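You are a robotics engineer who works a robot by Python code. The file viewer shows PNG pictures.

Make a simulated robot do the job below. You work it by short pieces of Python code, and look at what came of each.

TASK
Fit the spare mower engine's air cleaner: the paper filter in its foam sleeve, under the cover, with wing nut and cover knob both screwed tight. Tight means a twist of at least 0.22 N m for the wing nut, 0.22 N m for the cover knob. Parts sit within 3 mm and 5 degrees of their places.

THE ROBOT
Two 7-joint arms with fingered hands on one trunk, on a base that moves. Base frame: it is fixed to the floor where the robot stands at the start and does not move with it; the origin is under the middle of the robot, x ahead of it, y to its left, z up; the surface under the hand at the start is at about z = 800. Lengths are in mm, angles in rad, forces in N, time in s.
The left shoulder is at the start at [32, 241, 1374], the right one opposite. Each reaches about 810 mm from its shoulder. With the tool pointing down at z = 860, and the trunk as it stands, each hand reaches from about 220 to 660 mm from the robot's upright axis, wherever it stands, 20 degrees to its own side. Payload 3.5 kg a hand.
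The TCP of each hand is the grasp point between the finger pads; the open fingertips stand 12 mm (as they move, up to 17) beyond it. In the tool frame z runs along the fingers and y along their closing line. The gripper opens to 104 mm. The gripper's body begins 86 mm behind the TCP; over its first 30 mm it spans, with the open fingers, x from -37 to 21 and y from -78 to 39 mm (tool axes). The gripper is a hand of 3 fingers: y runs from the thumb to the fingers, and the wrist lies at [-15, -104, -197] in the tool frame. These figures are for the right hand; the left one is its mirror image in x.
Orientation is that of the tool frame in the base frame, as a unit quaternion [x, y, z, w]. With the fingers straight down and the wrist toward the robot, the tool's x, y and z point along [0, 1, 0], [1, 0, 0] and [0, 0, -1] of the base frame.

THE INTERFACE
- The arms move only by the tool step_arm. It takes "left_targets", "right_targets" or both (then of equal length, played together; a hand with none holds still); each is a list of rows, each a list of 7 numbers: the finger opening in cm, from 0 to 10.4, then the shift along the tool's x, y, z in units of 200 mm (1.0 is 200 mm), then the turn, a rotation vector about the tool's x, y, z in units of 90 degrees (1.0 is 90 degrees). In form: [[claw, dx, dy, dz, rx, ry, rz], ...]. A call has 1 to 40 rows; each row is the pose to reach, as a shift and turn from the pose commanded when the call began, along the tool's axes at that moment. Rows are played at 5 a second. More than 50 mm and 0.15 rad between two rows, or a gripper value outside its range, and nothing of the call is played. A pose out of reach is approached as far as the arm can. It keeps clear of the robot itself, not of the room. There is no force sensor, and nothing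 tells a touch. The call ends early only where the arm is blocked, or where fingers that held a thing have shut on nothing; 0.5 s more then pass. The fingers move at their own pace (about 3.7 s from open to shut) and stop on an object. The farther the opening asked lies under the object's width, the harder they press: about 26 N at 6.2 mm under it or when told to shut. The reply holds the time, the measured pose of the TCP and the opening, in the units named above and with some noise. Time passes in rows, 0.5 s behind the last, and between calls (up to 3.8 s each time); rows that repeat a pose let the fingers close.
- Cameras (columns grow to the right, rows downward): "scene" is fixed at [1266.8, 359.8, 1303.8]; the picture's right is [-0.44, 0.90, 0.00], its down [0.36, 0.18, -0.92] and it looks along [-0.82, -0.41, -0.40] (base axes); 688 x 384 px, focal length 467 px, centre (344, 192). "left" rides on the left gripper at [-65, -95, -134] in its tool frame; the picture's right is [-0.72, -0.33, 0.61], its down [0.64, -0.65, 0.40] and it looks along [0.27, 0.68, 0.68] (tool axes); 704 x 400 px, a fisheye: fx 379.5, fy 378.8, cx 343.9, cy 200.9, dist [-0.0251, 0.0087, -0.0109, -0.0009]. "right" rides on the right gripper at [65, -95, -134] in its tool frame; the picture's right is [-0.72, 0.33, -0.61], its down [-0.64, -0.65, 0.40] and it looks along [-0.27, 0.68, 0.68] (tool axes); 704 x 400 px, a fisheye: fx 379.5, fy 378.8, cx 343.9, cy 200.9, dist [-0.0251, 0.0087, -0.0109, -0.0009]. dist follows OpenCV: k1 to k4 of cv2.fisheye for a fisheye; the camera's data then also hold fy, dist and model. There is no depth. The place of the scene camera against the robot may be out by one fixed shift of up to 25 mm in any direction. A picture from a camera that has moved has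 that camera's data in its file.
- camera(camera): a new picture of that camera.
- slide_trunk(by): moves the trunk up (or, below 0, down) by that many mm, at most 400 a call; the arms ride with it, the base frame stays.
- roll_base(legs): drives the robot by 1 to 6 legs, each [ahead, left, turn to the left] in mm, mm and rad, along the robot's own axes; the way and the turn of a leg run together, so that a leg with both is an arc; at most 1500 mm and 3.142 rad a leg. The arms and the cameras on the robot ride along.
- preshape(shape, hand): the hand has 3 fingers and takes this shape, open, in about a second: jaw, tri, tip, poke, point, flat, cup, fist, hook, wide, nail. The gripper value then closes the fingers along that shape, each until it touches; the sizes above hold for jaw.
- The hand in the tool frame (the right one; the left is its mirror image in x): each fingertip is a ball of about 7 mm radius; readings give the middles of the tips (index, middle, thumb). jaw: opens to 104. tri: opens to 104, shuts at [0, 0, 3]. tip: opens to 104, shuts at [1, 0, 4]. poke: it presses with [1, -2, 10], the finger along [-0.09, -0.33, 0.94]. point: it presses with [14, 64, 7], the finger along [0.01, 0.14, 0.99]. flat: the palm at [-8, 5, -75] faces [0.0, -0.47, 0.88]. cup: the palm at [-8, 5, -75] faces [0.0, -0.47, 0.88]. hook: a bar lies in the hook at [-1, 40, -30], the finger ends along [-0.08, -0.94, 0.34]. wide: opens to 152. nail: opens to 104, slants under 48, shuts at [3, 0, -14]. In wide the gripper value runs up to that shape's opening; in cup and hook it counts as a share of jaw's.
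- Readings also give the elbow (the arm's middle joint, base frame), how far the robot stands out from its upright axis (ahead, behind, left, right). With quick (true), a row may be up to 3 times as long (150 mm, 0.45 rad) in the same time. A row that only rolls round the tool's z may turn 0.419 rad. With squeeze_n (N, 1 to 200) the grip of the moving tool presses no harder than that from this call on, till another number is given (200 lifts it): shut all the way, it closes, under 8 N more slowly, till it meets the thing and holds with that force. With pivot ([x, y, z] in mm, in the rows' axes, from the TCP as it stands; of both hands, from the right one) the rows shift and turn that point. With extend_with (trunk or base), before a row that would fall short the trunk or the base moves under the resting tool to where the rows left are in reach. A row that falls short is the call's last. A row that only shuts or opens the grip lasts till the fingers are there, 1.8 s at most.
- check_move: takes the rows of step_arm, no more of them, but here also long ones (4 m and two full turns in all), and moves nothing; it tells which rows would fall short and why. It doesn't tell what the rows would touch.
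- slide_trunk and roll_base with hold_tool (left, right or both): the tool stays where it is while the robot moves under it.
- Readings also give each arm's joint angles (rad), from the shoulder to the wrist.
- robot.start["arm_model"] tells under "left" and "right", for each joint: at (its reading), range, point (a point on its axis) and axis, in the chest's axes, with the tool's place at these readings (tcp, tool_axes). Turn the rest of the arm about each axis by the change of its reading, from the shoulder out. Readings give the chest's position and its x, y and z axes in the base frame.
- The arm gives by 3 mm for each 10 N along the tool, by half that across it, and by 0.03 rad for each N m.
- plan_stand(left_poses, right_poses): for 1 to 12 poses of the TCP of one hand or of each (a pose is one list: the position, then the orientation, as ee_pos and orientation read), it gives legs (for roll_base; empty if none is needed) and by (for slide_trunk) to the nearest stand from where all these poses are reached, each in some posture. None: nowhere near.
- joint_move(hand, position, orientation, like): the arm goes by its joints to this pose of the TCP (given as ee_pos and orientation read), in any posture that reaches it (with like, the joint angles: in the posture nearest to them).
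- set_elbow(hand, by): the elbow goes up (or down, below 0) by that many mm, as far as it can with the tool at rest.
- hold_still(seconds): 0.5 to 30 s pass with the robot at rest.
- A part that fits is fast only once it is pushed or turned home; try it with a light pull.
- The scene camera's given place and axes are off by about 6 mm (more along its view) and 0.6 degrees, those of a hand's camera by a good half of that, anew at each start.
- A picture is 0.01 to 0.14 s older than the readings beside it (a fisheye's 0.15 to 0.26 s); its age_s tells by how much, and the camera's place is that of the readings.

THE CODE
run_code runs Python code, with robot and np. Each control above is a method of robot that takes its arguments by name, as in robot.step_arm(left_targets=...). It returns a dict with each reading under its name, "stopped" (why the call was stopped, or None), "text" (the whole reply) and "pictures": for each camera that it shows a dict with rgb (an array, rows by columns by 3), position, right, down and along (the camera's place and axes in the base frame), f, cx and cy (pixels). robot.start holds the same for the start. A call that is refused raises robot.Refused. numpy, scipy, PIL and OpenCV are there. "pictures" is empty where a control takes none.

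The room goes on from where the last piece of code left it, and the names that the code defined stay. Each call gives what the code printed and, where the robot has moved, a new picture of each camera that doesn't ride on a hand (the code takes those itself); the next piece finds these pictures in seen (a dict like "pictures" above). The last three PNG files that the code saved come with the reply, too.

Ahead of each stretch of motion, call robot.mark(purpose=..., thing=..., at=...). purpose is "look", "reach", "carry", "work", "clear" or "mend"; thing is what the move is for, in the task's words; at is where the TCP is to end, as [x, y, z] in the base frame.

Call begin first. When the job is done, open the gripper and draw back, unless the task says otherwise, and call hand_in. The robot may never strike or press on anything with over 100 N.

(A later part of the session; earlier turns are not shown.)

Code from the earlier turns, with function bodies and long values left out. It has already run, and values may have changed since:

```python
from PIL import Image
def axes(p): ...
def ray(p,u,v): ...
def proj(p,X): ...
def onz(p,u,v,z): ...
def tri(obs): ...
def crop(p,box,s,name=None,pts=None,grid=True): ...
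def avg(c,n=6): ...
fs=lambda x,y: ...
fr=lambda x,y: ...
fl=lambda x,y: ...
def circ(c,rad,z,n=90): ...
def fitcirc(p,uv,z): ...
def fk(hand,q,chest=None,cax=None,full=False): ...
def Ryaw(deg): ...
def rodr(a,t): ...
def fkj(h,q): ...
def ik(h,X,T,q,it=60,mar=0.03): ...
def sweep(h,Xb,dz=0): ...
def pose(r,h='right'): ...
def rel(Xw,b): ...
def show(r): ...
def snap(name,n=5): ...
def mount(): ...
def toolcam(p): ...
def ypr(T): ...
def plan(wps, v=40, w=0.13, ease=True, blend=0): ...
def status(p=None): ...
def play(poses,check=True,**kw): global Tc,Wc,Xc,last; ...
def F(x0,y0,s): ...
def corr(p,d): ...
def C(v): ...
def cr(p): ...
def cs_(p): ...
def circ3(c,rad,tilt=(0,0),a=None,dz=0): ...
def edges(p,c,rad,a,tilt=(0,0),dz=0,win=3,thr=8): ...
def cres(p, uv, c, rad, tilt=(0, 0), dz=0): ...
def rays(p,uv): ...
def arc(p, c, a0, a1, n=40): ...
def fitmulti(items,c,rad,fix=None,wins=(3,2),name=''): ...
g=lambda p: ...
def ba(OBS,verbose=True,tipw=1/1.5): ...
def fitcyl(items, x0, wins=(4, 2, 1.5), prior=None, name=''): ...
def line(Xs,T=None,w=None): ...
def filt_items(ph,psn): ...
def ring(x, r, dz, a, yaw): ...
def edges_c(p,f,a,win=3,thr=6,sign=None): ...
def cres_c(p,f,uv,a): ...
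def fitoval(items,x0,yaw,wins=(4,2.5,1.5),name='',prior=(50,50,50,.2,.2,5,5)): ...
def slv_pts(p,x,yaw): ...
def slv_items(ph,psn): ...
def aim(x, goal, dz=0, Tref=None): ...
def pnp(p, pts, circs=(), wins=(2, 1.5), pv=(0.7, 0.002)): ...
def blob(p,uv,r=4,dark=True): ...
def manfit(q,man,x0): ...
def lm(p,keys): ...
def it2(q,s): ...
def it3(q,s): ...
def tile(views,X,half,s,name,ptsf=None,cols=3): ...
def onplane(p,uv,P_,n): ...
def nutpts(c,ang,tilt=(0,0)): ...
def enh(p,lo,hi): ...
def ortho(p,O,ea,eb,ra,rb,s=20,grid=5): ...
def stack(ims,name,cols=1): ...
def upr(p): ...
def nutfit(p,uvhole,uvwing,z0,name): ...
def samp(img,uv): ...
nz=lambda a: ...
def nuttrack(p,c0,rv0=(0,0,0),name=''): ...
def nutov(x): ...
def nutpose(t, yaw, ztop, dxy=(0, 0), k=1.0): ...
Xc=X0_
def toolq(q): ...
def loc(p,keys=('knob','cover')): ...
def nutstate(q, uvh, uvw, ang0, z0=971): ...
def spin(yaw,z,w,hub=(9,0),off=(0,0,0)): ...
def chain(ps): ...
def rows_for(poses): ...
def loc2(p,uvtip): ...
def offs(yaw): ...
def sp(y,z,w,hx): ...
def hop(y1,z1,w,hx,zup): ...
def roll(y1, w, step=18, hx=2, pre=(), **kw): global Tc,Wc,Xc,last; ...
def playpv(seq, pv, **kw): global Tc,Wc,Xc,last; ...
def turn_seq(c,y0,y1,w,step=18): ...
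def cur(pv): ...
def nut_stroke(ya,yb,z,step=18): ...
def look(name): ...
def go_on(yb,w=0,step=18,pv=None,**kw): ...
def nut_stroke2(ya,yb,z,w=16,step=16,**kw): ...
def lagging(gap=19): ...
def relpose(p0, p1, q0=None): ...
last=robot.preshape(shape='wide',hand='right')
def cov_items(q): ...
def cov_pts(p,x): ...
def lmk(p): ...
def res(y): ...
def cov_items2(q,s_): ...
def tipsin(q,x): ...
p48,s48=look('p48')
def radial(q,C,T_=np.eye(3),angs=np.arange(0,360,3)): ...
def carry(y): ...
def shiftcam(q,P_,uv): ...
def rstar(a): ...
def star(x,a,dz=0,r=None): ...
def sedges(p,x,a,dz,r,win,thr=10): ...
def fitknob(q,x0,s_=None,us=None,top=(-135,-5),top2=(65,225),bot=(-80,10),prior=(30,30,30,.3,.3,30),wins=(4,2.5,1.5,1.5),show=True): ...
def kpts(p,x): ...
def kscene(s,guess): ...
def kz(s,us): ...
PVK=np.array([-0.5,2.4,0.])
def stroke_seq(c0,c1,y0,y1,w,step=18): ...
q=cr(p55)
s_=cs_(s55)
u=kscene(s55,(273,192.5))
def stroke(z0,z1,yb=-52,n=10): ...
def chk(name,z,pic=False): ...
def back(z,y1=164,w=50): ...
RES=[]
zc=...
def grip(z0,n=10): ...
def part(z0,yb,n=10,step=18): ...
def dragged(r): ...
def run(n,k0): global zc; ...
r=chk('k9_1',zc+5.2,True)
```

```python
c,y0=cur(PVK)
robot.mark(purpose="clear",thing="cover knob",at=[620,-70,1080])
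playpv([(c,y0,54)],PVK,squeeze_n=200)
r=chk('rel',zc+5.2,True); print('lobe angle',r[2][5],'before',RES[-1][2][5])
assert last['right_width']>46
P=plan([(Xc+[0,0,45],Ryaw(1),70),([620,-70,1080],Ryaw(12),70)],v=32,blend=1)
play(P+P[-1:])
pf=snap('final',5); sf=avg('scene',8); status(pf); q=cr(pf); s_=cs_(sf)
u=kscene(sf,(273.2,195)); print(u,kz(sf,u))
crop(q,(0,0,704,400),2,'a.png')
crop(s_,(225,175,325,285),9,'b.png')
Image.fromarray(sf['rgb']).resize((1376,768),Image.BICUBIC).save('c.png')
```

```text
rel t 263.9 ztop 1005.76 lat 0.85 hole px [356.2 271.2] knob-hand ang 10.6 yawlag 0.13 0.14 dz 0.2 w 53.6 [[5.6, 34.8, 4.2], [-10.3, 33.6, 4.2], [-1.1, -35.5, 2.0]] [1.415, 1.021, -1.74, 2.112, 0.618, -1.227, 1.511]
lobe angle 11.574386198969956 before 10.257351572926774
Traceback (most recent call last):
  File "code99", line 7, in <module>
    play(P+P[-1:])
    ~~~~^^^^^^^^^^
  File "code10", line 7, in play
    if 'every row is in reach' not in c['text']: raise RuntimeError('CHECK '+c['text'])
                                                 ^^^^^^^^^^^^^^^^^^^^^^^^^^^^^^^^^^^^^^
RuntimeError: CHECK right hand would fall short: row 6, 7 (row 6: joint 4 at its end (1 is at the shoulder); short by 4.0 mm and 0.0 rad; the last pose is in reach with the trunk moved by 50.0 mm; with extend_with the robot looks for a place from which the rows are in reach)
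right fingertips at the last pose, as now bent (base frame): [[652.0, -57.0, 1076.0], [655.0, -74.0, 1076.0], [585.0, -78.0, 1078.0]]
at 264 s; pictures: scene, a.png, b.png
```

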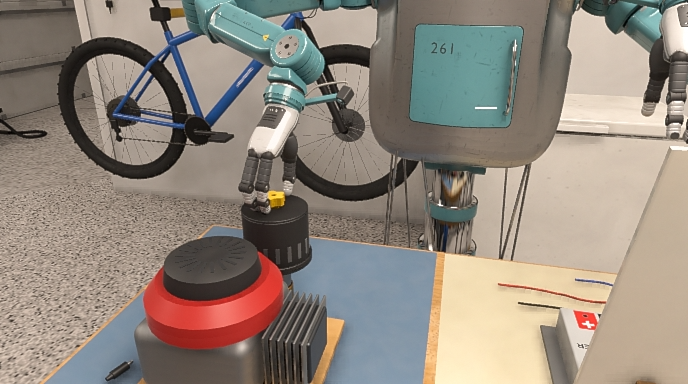

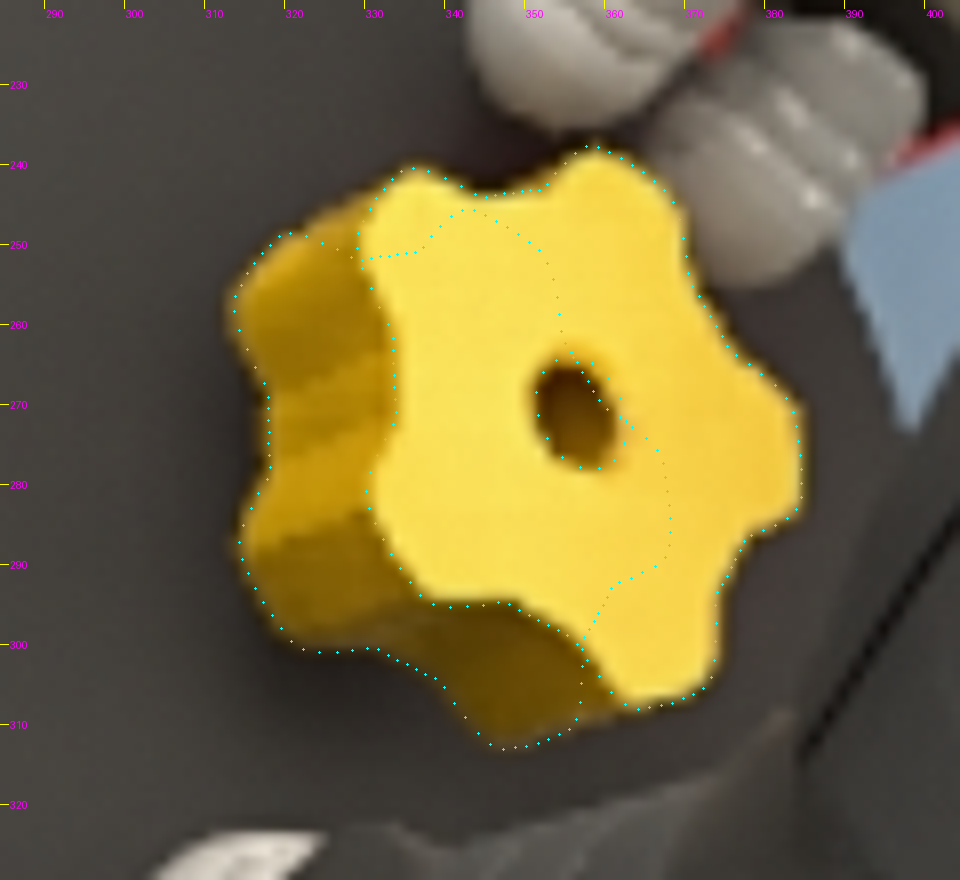

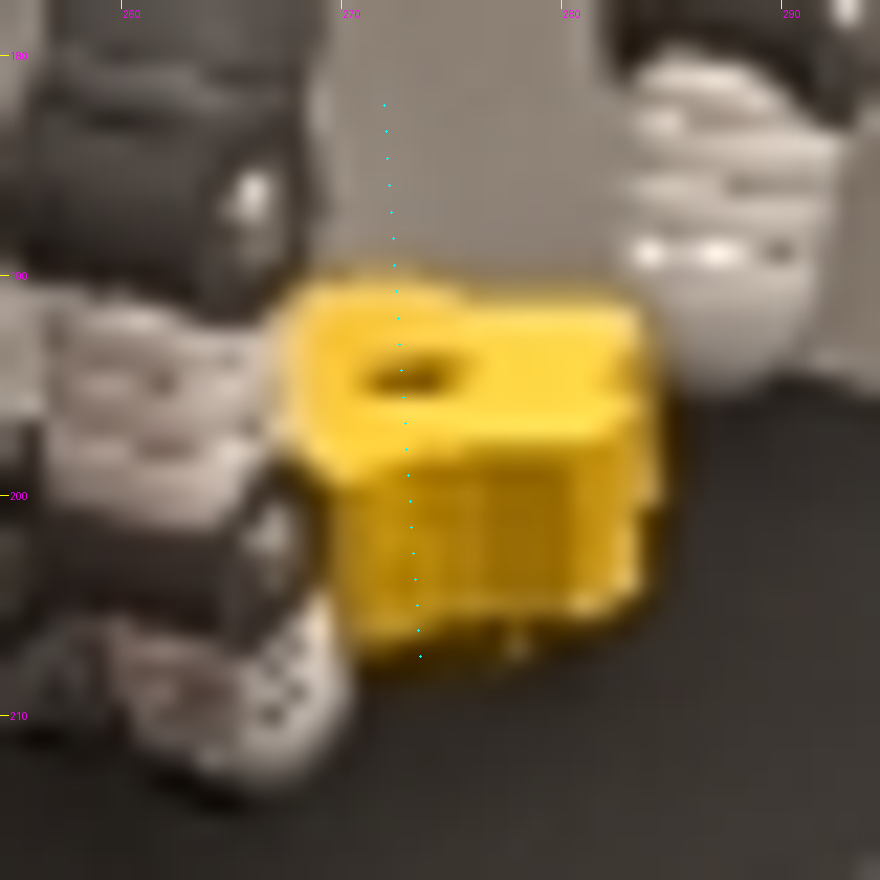

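```python
robot.mark(purpose="clear",thing="cover knob",at=[650,-140,1075])
P=plan([(Xc+[0,0,48],Ryaw(1),70),([650,-140,1075],Ryaw(15),70)],v=32,blend=1)
play(P+P[-1:])
pf=snap('final',5); sf=avg('scene',8); status(pf); q=cr(pf); s_=cs_(sf)
u=kscene(sf,(273.2,195)); print(u,kz(sf,u))
crop(q,(0,0,704,400),2,'a.png')
crop(s_,(225,175,325,285),9,'b.png')
stack([Image.fromarray(s['rgb']).resize((1204,672),Image.BICUBIC) for s in (robot.start['pictures']['scene'],sf)],'c.png')
```

```text
t 265.7 cmd [ 650. -140. 1075.] [15.  0. -0.] | cam-tool [ 648.7 -140.  1075.4] [15.06 -0.23  0.13] | ee [649.3, -140.5, 1075.3] w 66.3 [[6.6, 41.9, 4.1], [-10.7, 42.4, 3.7], [-0.4, -43.2, 1.8]] q [1.566, 1.571, -1.681, 2.361, 0.944, -0.997, 0.911]
[273.27751938 194.65348837] (np.float64(1005.7), np.float64(0.8))
at 266 s; pictures: scene, a.png, b.png, c.png
```

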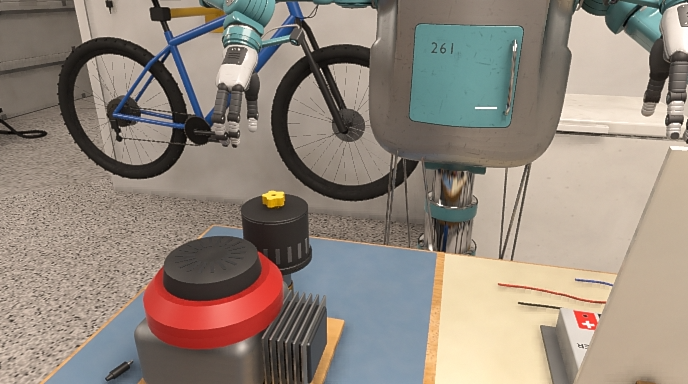

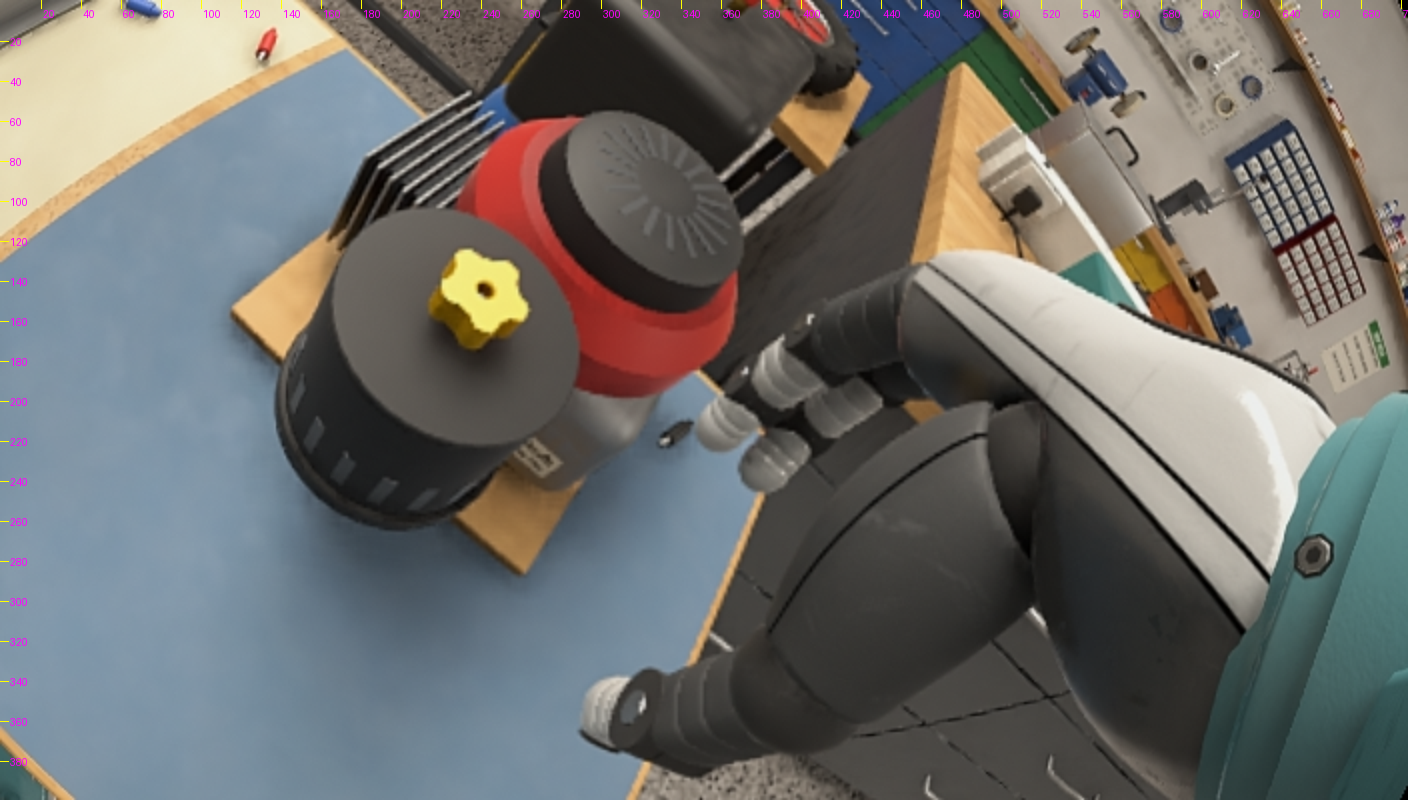

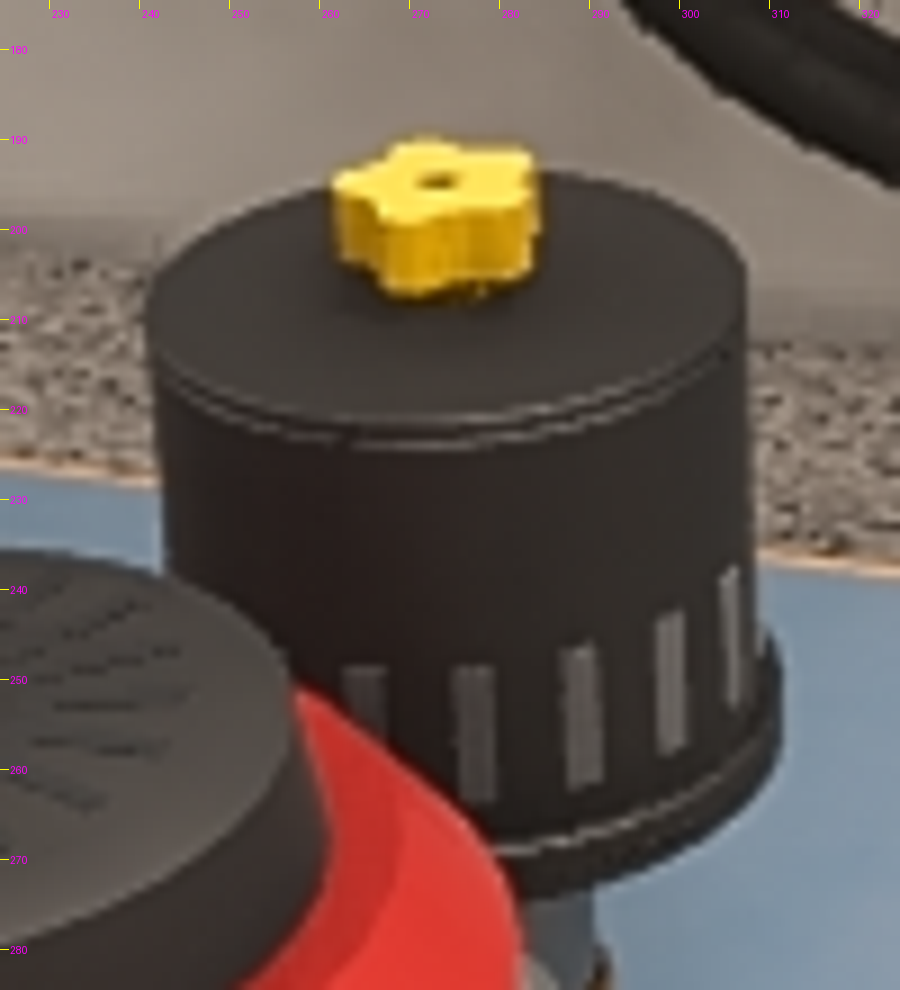

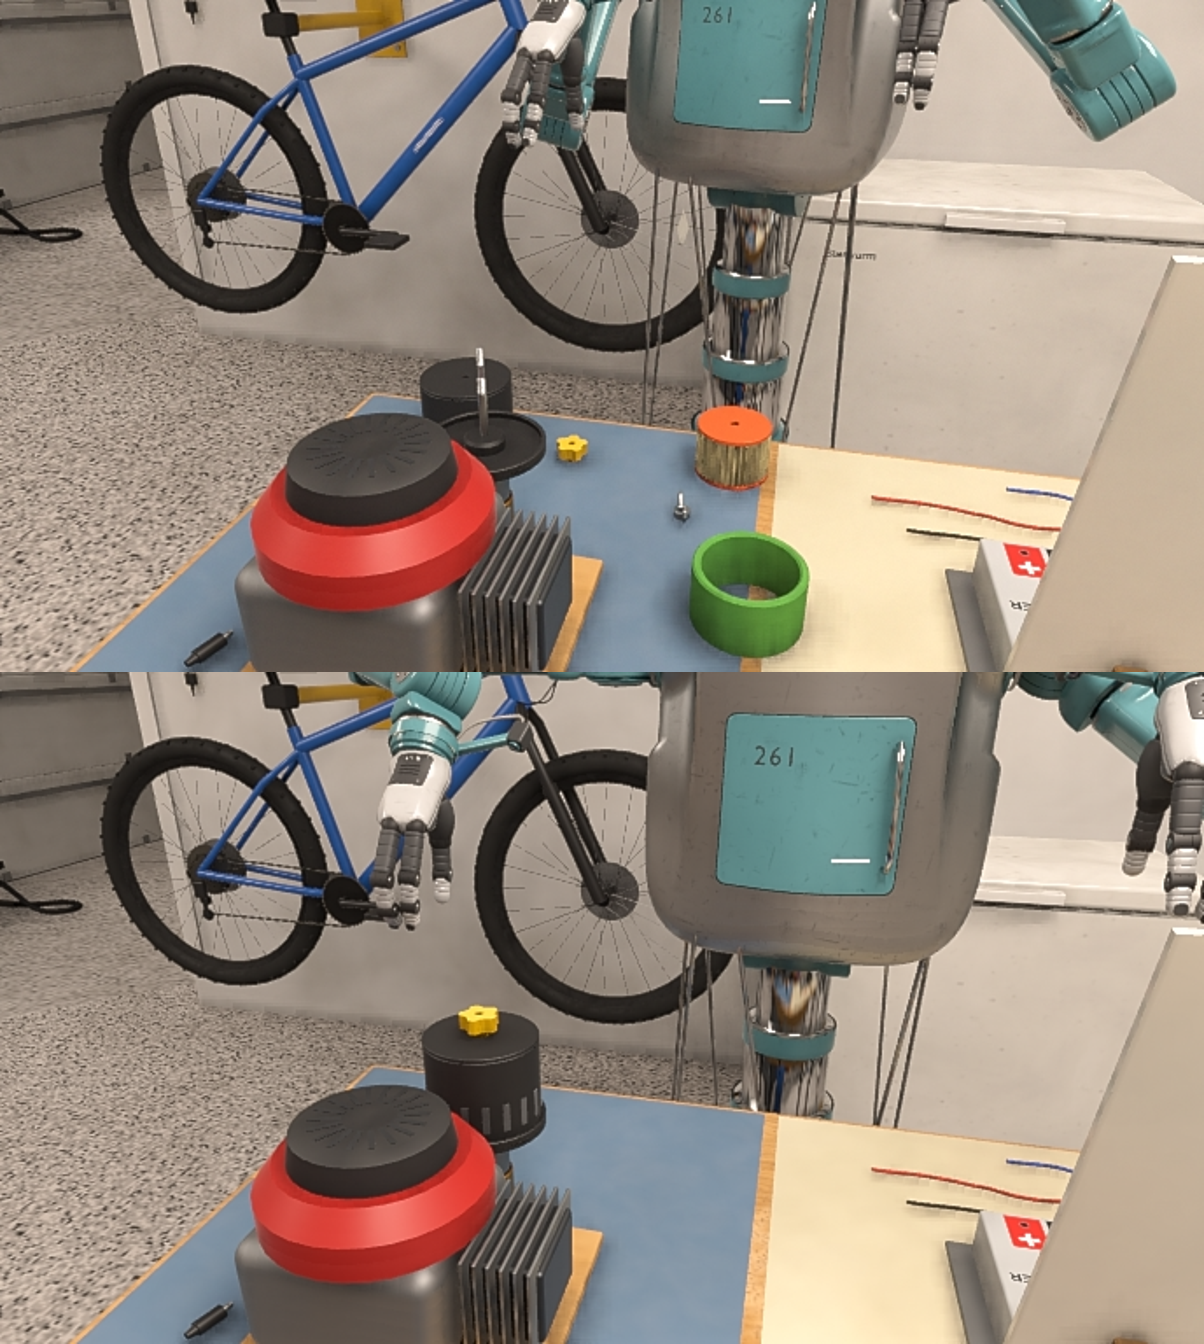

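Request:
hand_in()

```text
Handed in.
```

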